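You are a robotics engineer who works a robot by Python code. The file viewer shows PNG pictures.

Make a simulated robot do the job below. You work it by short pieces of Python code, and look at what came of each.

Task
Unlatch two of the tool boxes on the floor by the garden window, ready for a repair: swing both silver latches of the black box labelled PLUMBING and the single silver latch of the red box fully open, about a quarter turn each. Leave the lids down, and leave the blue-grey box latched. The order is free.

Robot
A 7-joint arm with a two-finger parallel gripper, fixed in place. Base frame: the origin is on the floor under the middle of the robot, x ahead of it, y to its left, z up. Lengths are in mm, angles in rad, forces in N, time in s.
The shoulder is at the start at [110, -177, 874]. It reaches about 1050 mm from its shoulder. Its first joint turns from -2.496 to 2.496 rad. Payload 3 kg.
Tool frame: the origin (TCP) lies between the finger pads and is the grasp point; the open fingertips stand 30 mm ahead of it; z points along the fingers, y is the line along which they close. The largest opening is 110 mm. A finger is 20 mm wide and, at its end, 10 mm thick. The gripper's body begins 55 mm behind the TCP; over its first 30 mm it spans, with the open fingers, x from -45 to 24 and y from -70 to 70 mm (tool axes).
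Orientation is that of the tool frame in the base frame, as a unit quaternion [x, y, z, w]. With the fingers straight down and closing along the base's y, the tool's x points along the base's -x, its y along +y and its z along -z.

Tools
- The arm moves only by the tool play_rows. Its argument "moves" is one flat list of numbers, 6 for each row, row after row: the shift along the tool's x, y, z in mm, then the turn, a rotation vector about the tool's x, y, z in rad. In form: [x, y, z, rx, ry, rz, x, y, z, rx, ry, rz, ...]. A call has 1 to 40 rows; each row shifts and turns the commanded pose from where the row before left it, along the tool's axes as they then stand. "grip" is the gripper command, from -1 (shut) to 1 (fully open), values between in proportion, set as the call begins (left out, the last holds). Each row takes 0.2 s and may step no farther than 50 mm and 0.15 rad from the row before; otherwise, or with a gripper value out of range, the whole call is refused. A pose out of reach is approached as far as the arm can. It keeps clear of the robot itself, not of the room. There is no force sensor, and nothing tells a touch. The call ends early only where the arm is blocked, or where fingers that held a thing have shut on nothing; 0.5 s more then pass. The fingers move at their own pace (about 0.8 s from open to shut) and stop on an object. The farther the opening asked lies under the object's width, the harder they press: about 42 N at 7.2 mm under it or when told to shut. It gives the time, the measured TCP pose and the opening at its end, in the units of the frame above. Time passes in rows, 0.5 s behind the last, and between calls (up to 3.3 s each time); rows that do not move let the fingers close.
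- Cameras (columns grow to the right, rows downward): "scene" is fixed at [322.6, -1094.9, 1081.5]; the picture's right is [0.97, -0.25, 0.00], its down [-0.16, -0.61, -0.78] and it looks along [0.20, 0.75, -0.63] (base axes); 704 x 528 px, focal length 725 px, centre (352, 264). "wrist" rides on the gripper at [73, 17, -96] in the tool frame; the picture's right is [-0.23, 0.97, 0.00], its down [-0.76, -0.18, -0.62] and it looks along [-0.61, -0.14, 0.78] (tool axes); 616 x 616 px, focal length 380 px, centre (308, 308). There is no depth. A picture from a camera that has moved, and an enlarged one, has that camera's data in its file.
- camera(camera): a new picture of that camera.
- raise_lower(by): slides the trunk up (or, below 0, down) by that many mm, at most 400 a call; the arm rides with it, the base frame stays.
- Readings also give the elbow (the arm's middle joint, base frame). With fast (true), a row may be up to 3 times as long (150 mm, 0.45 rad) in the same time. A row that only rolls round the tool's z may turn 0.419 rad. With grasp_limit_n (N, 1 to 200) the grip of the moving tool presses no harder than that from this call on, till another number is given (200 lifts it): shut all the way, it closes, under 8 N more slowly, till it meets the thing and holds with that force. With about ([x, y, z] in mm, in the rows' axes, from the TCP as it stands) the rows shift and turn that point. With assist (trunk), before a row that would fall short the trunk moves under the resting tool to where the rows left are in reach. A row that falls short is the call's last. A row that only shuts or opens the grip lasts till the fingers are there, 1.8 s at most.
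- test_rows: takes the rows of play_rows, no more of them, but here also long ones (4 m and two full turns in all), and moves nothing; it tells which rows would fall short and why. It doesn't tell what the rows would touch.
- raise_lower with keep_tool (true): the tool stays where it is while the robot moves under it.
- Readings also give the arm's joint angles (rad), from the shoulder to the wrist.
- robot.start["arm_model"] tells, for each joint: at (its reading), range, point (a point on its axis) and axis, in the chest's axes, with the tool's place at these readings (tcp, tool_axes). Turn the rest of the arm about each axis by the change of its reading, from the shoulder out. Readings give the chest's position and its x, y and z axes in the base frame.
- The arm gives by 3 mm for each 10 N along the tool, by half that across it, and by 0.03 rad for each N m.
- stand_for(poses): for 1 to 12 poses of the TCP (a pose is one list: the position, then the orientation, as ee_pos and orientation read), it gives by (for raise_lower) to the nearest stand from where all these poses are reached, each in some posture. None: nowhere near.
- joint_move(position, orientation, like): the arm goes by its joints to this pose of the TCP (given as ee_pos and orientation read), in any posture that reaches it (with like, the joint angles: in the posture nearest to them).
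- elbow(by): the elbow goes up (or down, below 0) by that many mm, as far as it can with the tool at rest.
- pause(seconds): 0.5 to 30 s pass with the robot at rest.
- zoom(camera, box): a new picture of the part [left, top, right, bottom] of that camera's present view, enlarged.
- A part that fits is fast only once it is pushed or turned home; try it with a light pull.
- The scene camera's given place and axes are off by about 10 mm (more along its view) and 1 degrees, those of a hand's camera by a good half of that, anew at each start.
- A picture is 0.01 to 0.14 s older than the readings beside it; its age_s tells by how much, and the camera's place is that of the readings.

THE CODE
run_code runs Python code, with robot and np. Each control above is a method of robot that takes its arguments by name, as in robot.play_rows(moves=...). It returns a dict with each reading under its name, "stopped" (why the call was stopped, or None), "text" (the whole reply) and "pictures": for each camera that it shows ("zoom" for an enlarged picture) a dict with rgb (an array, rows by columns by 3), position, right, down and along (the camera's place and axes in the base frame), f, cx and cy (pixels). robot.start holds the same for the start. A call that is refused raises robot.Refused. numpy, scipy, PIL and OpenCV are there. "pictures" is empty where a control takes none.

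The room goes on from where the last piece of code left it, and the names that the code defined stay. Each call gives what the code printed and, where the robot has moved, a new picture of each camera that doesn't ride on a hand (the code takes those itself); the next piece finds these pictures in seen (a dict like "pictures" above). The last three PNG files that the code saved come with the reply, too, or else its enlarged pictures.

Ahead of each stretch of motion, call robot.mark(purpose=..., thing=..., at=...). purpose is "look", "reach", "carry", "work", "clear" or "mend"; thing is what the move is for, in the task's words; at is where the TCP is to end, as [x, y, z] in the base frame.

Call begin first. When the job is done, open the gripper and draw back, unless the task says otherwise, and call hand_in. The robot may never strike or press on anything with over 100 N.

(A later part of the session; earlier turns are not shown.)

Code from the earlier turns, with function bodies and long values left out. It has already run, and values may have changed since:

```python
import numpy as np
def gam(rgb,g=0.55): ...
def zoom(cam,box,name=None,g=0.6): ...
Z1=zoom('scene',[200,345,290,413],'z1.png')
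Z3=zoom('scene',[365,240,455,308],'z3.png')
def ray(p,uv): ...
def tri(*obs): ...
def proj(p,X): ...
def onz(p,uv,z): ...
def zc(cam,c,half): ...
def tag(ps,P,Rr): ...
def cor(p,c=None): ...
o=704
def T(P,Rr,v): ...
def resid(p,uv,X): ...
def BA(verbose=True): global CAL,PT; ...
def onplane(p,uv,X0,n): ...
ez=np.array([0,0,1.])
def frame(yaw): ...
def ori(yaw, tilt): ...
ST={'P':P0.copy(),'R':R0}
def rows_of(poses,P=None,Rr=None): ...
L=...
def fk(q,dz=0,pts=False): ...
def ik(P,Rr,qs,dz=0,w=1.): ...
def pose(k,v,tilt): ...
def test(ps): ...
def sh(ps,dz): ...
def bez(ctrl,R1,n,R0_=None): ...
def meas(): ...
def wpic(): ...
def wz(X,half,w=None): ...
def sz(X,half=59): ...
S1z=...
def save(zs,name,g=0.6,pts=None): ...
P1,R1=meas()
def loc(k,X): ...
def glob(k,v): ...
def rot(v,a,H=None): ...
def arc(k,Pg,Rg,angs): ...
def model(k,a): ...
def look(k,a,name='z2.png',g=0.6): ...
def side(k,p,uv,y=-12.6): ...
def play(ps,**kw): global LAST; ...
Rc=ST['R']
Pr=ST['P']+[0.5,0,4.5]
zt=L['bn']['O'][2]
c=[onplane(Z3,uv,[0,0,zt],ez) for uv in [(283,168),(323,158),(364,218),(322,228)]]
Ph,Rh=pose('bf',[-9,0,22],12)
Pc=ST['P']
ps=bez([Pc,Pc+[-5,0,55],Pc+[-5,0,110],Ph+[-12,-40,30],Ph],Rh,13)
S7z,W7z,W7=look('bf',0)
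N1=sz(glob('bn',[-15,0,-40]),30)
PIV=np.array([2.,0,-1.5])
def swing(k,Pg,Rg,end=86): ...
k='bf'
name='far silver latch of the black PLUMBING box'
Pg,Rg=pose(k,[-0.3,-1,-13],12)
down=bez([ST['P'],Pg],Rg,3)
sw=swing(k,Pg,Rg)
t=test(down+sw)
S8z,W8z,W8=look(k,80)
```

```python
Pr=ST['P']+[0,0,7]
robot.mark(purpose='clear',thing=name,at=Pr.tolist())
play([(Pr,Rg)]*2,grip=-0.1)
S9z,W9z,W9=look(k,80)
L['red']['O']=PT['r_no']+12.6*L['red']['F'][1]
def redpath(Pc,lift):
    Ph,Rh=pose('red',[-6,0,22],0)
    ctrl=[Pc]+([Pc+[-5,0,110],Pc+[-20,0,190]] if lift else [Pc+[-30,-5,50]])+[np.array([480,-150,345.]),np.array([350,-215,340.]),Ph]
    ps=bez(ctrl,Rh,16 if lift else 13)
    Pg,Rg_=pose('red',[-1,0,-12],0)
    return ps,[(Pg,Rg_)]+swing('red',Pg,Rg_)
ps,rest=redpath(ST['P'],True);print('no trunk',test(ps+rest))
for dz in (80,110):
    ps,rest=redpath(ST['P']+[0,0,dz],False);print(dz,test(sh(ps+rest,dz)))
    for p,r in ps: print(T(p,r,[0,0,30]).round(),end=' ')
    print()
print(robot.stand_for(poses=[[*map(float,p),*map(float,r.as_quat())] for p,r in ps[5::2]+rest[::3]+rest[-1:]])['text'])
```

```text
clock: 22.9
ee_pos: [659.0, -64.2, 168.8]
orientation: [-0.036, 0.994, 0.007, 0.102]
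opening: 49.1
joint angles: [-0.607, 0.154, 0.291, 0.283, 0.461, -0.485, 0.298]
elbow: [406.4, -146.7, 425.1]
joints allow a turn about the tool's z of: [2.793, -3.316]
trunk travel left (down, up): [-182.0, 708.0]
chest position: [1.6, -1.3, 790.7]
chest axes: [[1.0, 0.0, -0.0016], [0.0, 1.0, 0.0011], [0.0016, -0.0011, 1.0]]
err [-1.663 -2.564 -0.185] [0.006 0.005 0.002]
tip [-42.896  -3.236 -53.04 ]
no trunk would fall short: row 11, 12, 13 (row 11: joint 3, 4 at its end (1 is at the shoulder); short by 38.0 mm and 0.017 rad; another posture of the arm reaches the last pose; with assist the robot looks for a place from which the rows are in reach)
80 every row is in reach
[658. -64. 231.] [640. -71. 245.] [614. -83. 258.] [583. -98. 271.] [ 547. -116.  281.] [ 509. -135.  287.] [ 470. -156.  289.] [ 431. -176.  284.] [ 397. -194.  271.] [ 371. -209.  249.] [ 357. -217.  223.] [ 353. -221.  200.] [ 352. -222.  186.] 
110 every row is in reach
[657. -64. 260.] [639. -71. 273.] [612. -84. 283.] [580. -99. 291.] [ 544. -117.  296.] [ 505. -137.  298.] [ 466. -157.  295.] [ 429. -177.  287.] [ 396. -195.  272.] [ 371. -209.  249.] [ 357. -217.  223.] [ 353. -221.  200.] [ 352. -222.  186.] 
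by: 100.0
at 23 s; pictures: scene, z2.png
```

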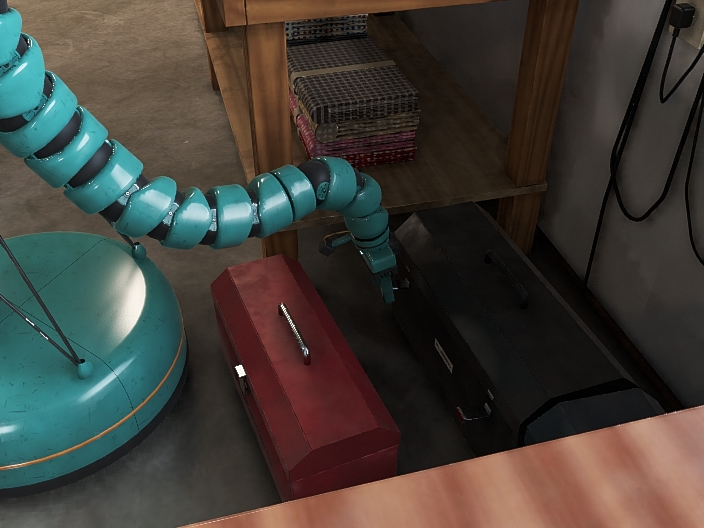

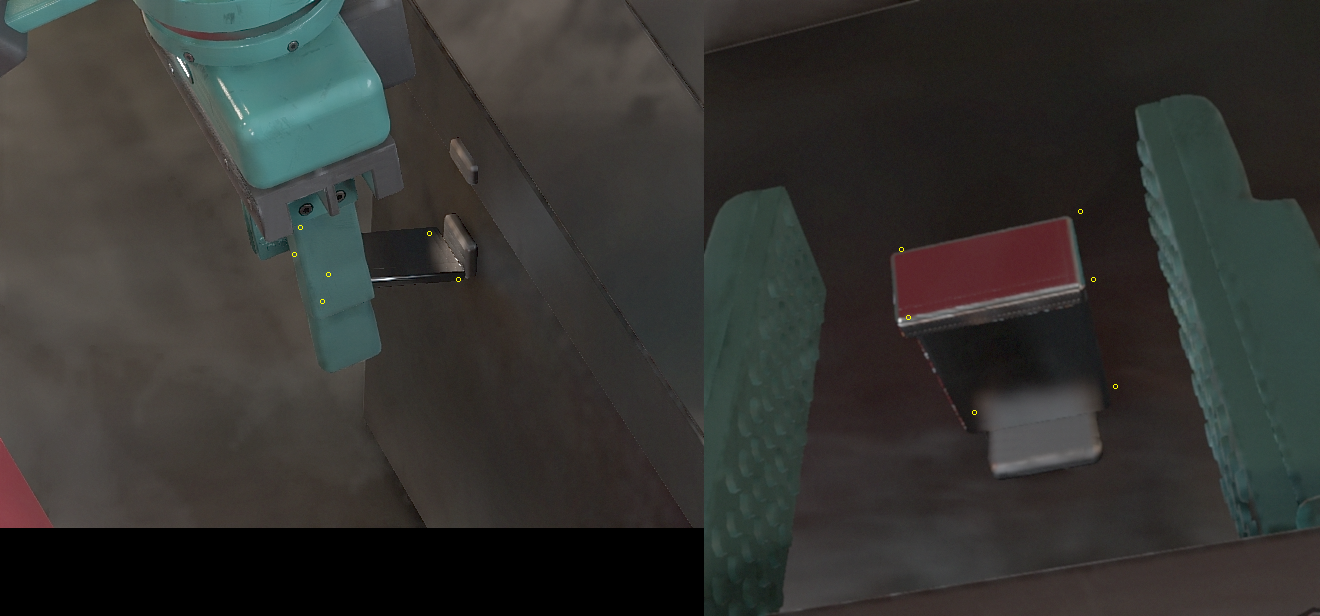

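```python
robot.mark(purpose='clear',thing=name,at=(ST['P']+[0,0,100]).tolist())
LAST=robot.raise_lower(by=100);print(LAST['text'])
print('expected',ST['P']+[0,0,100])
ST['P']=(meas()[0]+ST['P']+[0,0,100])/2
k='red';name='silver latch of the red box'
ps,rest=redpath(ST['P'],False);t=test(ps+rest);print(t)
if 'every row' in t and not LAST['stopped']:
    robot.mark(purpose='reach',thing=name,at=ps[-1][0].tolist())
    play(ps)
    S10z,W10z,W10=look(k,0)
    save([W10],'z1.png')
```

```text
clock: 24.7
ee_pos: [659.7, -63.5, 269.7]
orientation: [-0.036, 0.994, 0.007, 0.103]
opening: 49.1
joint angles: [-0.639, 0.154, 0.311, 0.278, 0.494, -0.48, 0.302]
elbow: [406.8, -143.8, 531.1]
trunk travel left (down, up): [-282.0, 608.0]
chest position: [1.7, -0.5, 890.3]
chest axes: [[1.0, 0.0, -0.0017], [0.0, 1.0, 0.0011], [0.0017, -0.0011, 1.0]]
expected [660.663 -61.636 268.985]
every row is in reach
clock: 27.7
ee_pos: [350.6, -223.9, 215.9]
orientation: [-0.072, 0.997, 0.003, 0.001]
opening: 49.1
joint angles: [-0.105, -0.126, 0.49, 0.522, 0.887, -0.501, 0.386]
elbow: [167.6, -332.4, 511.4]
joints allow a turn about the tool's z of: [4.189, -3.491]
trunk travel left (down, up): [-282.0, 608.0]
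chest position: [0.0, -1.8, 889.1]
chest axes: [[1.0, -0.0001, -0.0005], [0.0001, 1.0, 0.0018], [0.0005, -0.0018, 1.0]]
err [-1.346 -1.836  0.347] [ 0.006 -0.002  0.006]
tip [-7.514 -1.458 22.347]
at 28 s; pictures: scene, z2.png, z1.png
```

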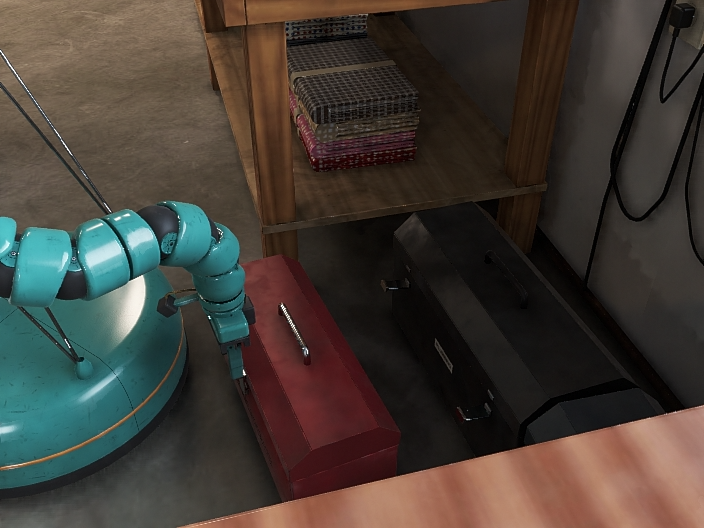

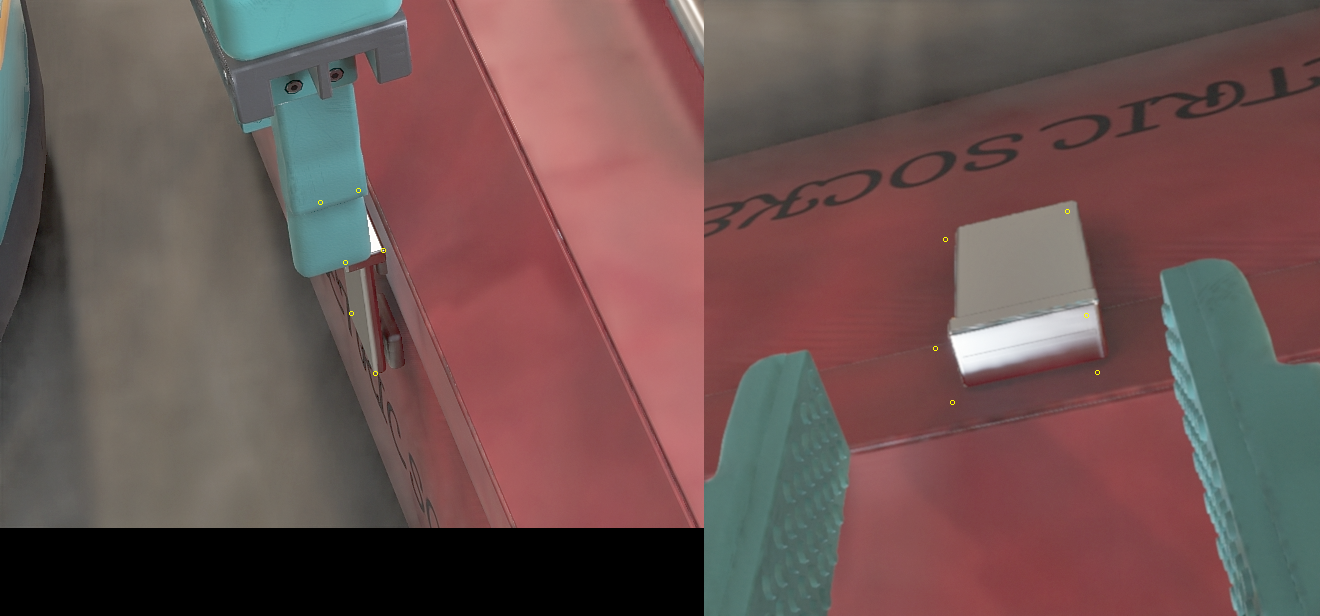

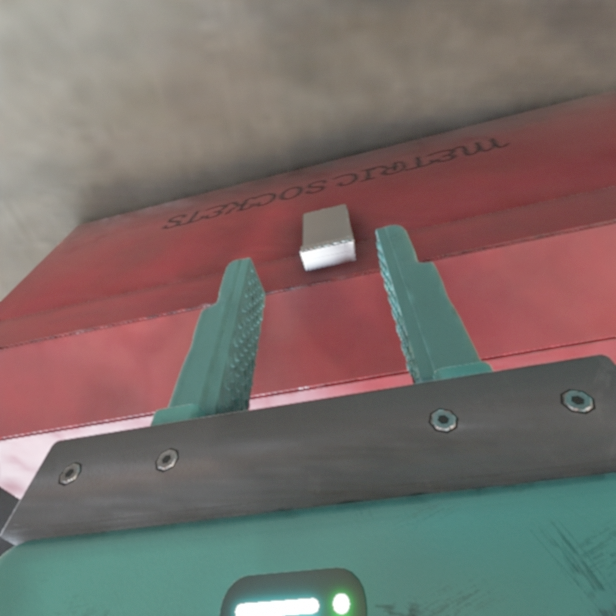

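```python
res=[]
for a,b,m in [((309,249),(948-o,333),(0,-12.6,0)),((278,171),(1098-o,300),(0,12.6,0)),((360,234),(964-o,387),(11.1,-12.6,0)),((326,155),(1105-o,357),(11.1,12.6,0)),((347,393),(957-o,228),(3.8,-12.6,-48.5))]:
    X,e=tri((cor(Z1),a),(cor(W10z),b));print(loc(k,X),e);res.append(loc(k,X)-m)
print(np.mean(res,0))
P10,R10=meas()
print('finger in scene pred',proj(cor(S10z),T(P10,R10,[0,-34,29.5])),'obs ~ (335,270)')
print('earlier bf', proj(cor(S7z),T(*W7z['tool'],[0,-34.3,29.5])),'obs ~ (363,250)')
print('earlier bn', proj(cor(S1z),T(P1,R1,[0,-34.3,29.5])),'obs ~ (385,332)')
print('lid edge',loc(k,onplane(W10z,(1000-o,432),PT['rc1'],ez)),loc(k,onplane(Z1,(405,300),PT['rc1'],ez)))
```

```text
[ -0.06  -10.254  -2.929] [0.6, 0.6]
[ 0.186 15.188 -3.356] [0.6, 0.6]
[ 11.349 -10.259  -3.265] [0.7, 0.7]
[10.98  14.641 -2.563] [0.8, 0.8]
[  3.654  -9.919 -51.382] [0.4, 0.4]
[ 0.022  2.399 -2.999]
finger in scene pred [334.533 270.273] obs ~ (335,270)
earlier bf [356.516 243.239] obs ~ (363,250)
earlier bn [383.375 323.153] obs ~ (385,332)
lid edge [15.644 -5.403  5.036] [ 13.839 -39.669   5.036]
at 28 s; pictures: none, as the robot has not moved
```

```python
L[k]['O']=glob(k,[-0.3,2.4,-3]);ST['P']=P10.copy()
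def swing(k,Pg,Rg):
    angs=[4,11,20,30,41,52,62,71,78,82.5]
    return [(Pg+L[k]['F'].T@(rot(PIV,a)-PIV+np.array([3,0,0])*min(1,a/80)),Rg) for a in angs]
Pg,Rg=pose(k,[-1.5,0,-12.5],0)
down=bez([ST['P'],Pg],Rg,3);sw=swing(k,Pg,Rg)
t=test(down+sw);print(t)
if 'every row' in t:
    robot.mark(purpose='reach',thing=name,at=Pg.tolist())
    r=play(down);tip=loc(k,T(*meas(),[0,0,30]));print(tip)
    if not r['stopped'] and np.linalg.norm(tip-[-1.5,0,-12.5])<3.8:
        robot.mark(purpose='work',thing=name,at=sw[-1][0].tolist())
        r=play([(Pg,Rg)],grip=-1,grasp_limit_n=20)
        if 22<r['opening']<27.5: play(sw)
S11z,W11z,W11=look(k,80)
```

```text
every row is in reach
clock: 28.8
ee_pos: [355.6, -218.2, 178.5]
orientation: [-0.071, 0.997, 0.003, 0.001]
opening: 49.1
joint angles: [-0.262, -0.126, 0.426, 0.476, 0.789, -0.473, 0.37]
elbow: [171.1, -317.0, 485.8]
joints allow a turn about the tool's z of: [4.189, -3.665]
trunk travel left (down, up): [-282.0, 608.0]
chest position: [0.1, -1.8, 889.1]
chest axes: [[1.0, -0.0001, -0.0005], [0.0001, 1.0, 0.0018], [0.0005, -0.0018, 1.0]]
err [-0.177  0.909  0.447] [ 0.006 -0.002  0.004]
[ -1.478   1.101 -12.053]
clock: 31.1
ee_pos: [354.7, -219.6, 177.6]
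orientation: [-0.07, 0.998, 0.003, 0.0]
opening: 25.9
joint angles: [-0.258, -0.124, 0.426, 0.475, 0.791, -0.475, 0.367]
elbow: [171.1, -317.0, 485.8]
joints allow a turn about the tool's z of: [4.189, -3.665]
trunk travel left (down, up): [-282.0, 608.0]
chest position: [0.0, -1.8, 889.1]
chest axes: [[1.0, 0.0, -0.0004], [0.0, 1.0, 0.0018], [0.0004, -0.0018, 1.0]]
err [-1.077 -0.491 -0.453] [0.006 0.    0.002]
clock: 33.3
ee_pos: [312.8, -226.9, 137.4]
orientation: [-0.07, 0.998, 0.001, 0.0]
opening: 25.8
joint angles: [-0.358, -0.155, 0.384, 0.45, 0.707, -0.424, 0.382]
elbow: [145.8, -319.3, 470.7]
joints allow a turn about the tool's z of: [5.76, -5.585]
trunk travel left (down, up): [-282.0, 608.0]
chest position: [1.1, -2.6, 889.9]
chest axes: [[1.0, -0.0002, 0.0002], [0.0002, 1.0, 0.0015], [-0.0002, -0.0015, 1.0]]
err [-2.831 -2.22   3.31 ] [0.002 0.    0.002]
tip [-45.136  -1.75  -53.153]
at 33 s; pictures: scene, z2.png
```

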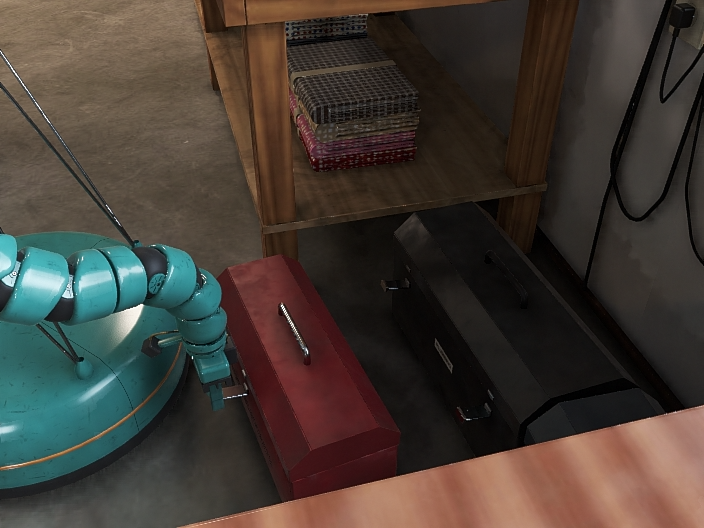

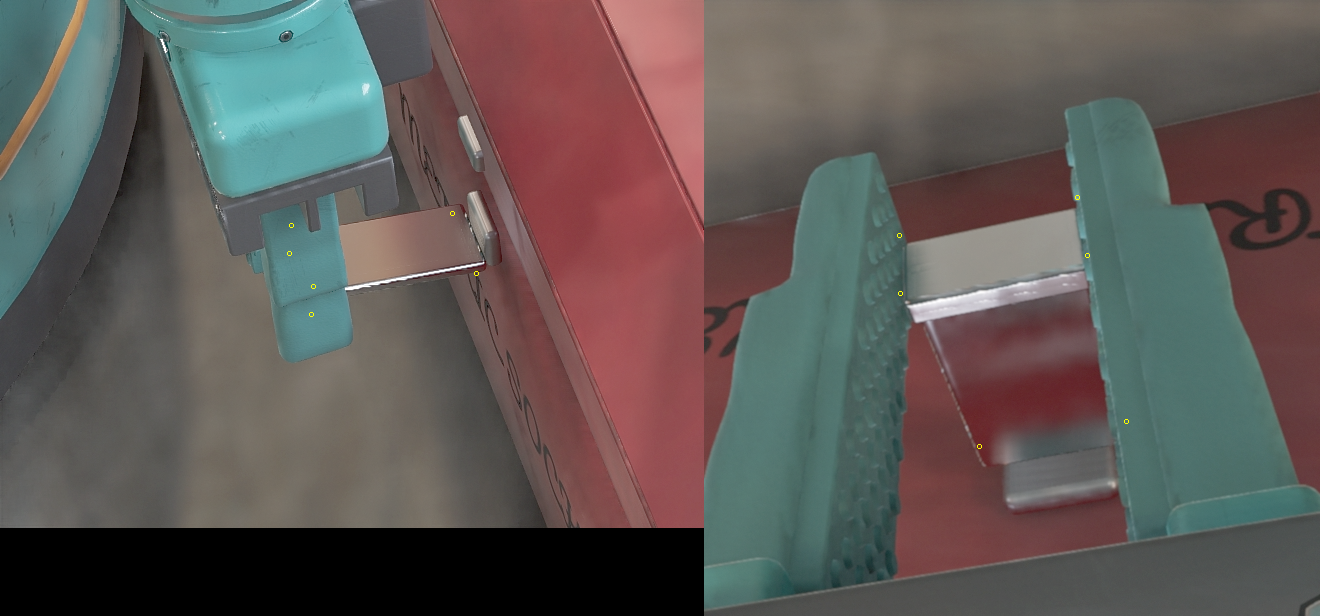

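```python
def ang(k,p,u1,u2):
    a=side(k,p,u1);b=side(k,p,u2);return np.degrees(np.arctan2(b[0]-a[0],a[2]-b[2]))
print('red',ang('red',S11z,(346,290),(484,264)))
print('bf',ang('bf',S8z,(356,283),(463,273)))
print('bn',ang('bn',N1,(255,369),(531,321)),ang('bn',N1,(252,387),(527,337)))
Pr=ST['P']+[-1,-1,3.5]
up=bez([Pr,Pr+[0,0,90],Pr+[10,-5,150],Pr+[45,-20,170]],Rg,7)
print(test([(Pr,Rg)]+up))
for p,r in up: print(loc(k,T(p,r,[0,0,30])).round())
zz=sz(ST['P']+[-40,0,60],70);save([zz],'z1.png')
```

```text
red 79.87034228770115
bf 79.99969731740667
bn 80.19646169020709 80.75035218793812
every row is in reach
[-43.  -1. -38.]
[-42.  -1. -12.]
[-40.  -3.  21.]
[-35.  -6.  56.]
[-25. -12.  87.]
[-12. -20. 108.]
[ -1. -27. 117.]
at 33 s; pictures: scene, z1.png
```

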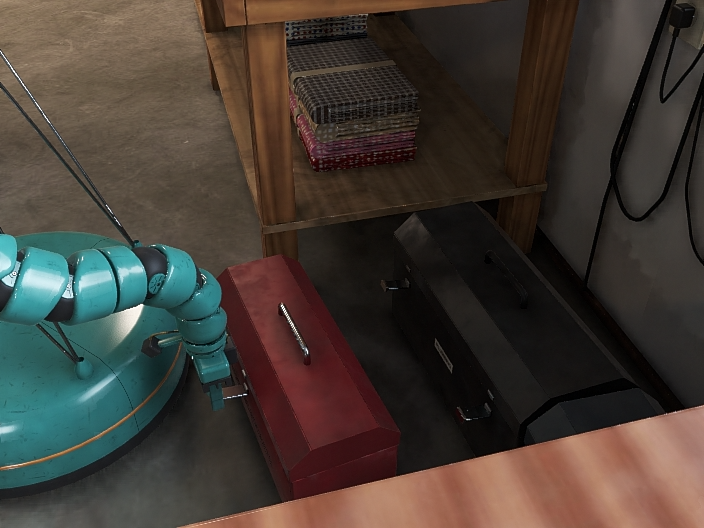

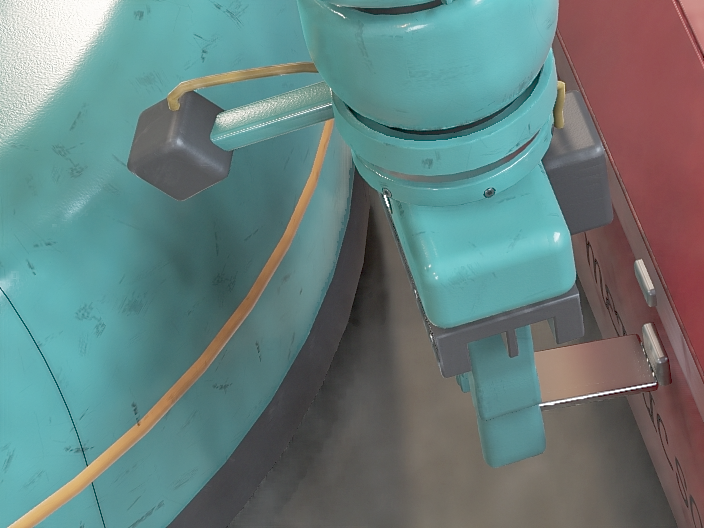

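```python
robot.mark(purpose='clear',thing=name,at=up[-1][0].tolist())
r=play([(Pr,Rg)]*2,grip=1)
if r['opening']>40: play(up)
E1=sz(glob('red',[-15,0,-40]),35);E2=sz(glob('bf',[-15,0,-40]),35);E3=sz(glob('bn',[-15,0,-40]),35)
save([E1,E2],'z1.png',g=.55);E4=zoom('scene',[190,180,704,528]);save([E3,E4],'z2.png',g=.55)
save([wpic()],'z3.png',g=.5)
```

```text
clock: 34.8
ee_pos: [314.7, -224.8, 136.7]
orientation: [-0.069, 0.998, 0.004, -0.002]
opening: 110.1
joint angles: [-0.356, -0.155, 0.382, 0.449, 0.71, -0.424, 0.377]
elbow: [145.9, -321.4, 473.1]
joints allow a turn about the tool's z of: [5.76, -5.585]
trunk travel left (down, up): [-282.0, 608.0]
chest position: [0.2, -0.9, 889.2]
chest axes: [[1.0, 0.0001, -0.0004], [-0.0001, 1.0, 0.0018], [0.0004, -0.0018, 1.0]]
err [ 0.069  0.88  -0.89 ] [0.008 0.005 0.   ]
clock: 36.6
ee_pos: [359.3, -245.2, 307.6]
orientation: [-0.069, 0.998, 0.004, -0.001]
opening: 110.1
joint angles: [0.347, -0.075, 0.504, 0.621, 1.04, -0.616, 0.291]
elbow: [162.4, -336.4, 544.7]
joints allow a turn about the tool's z of: [2.793, -3.316]
trunk travel left (down, up): [-282.0, 608.0]
chest position: [-0.0, -2.3, 890.1]
chest axes: [[1.0, 0.0, -0.0005], [0.0, 1.0, 0.0018], [0.0005, -0.0018, 1.0]]
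err [-0.331  0.48   0.01 ] [0.008 0.003 0.   ]
at 37 s; pictures: scene, z1.png, z2.png, z3.png
```

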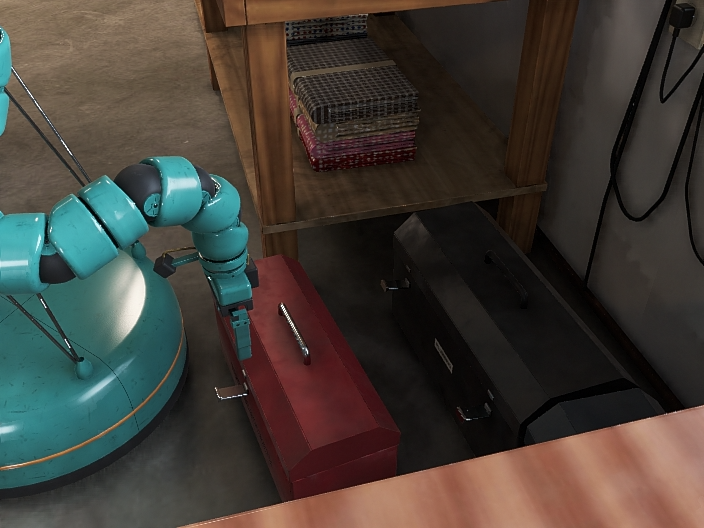

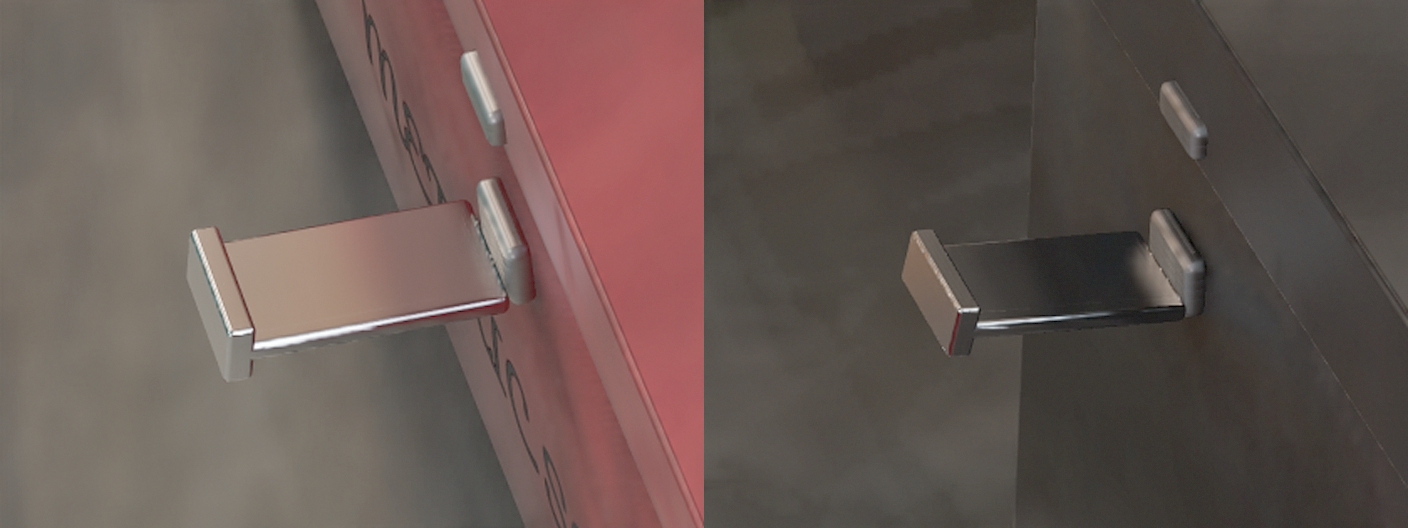

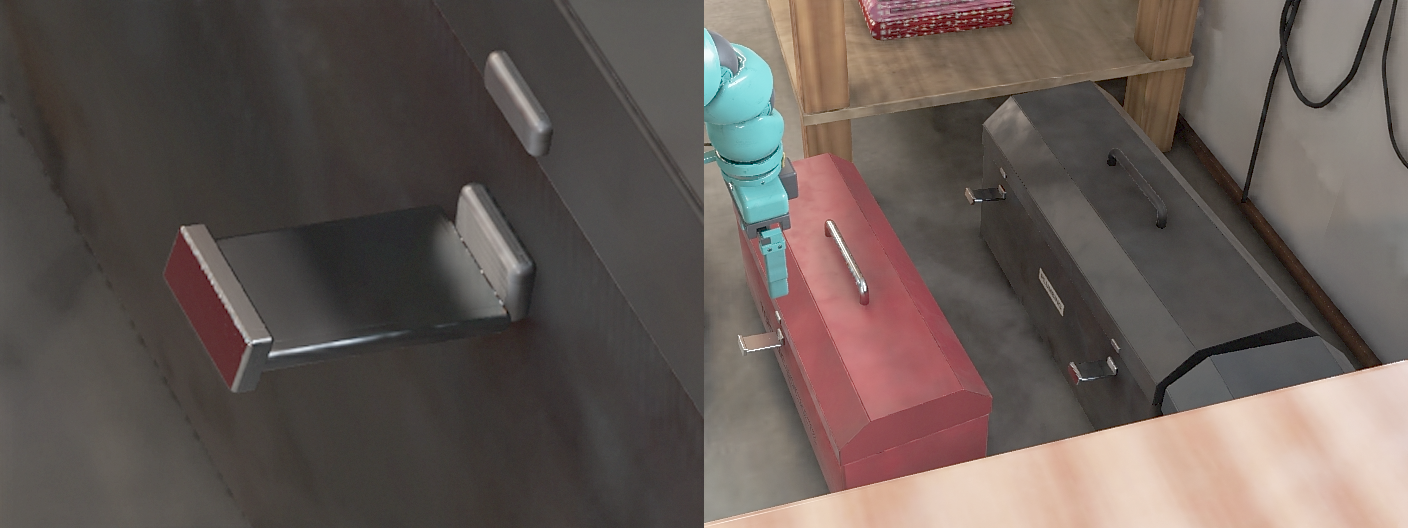

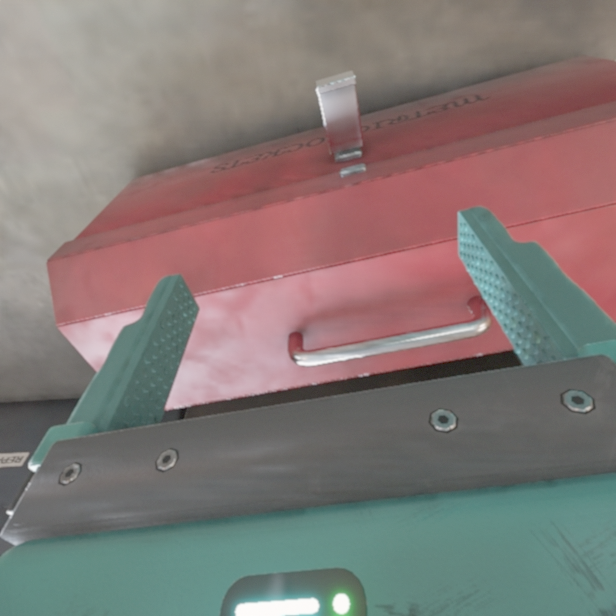

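Request:
hand_in()

```text
Handed in.
```

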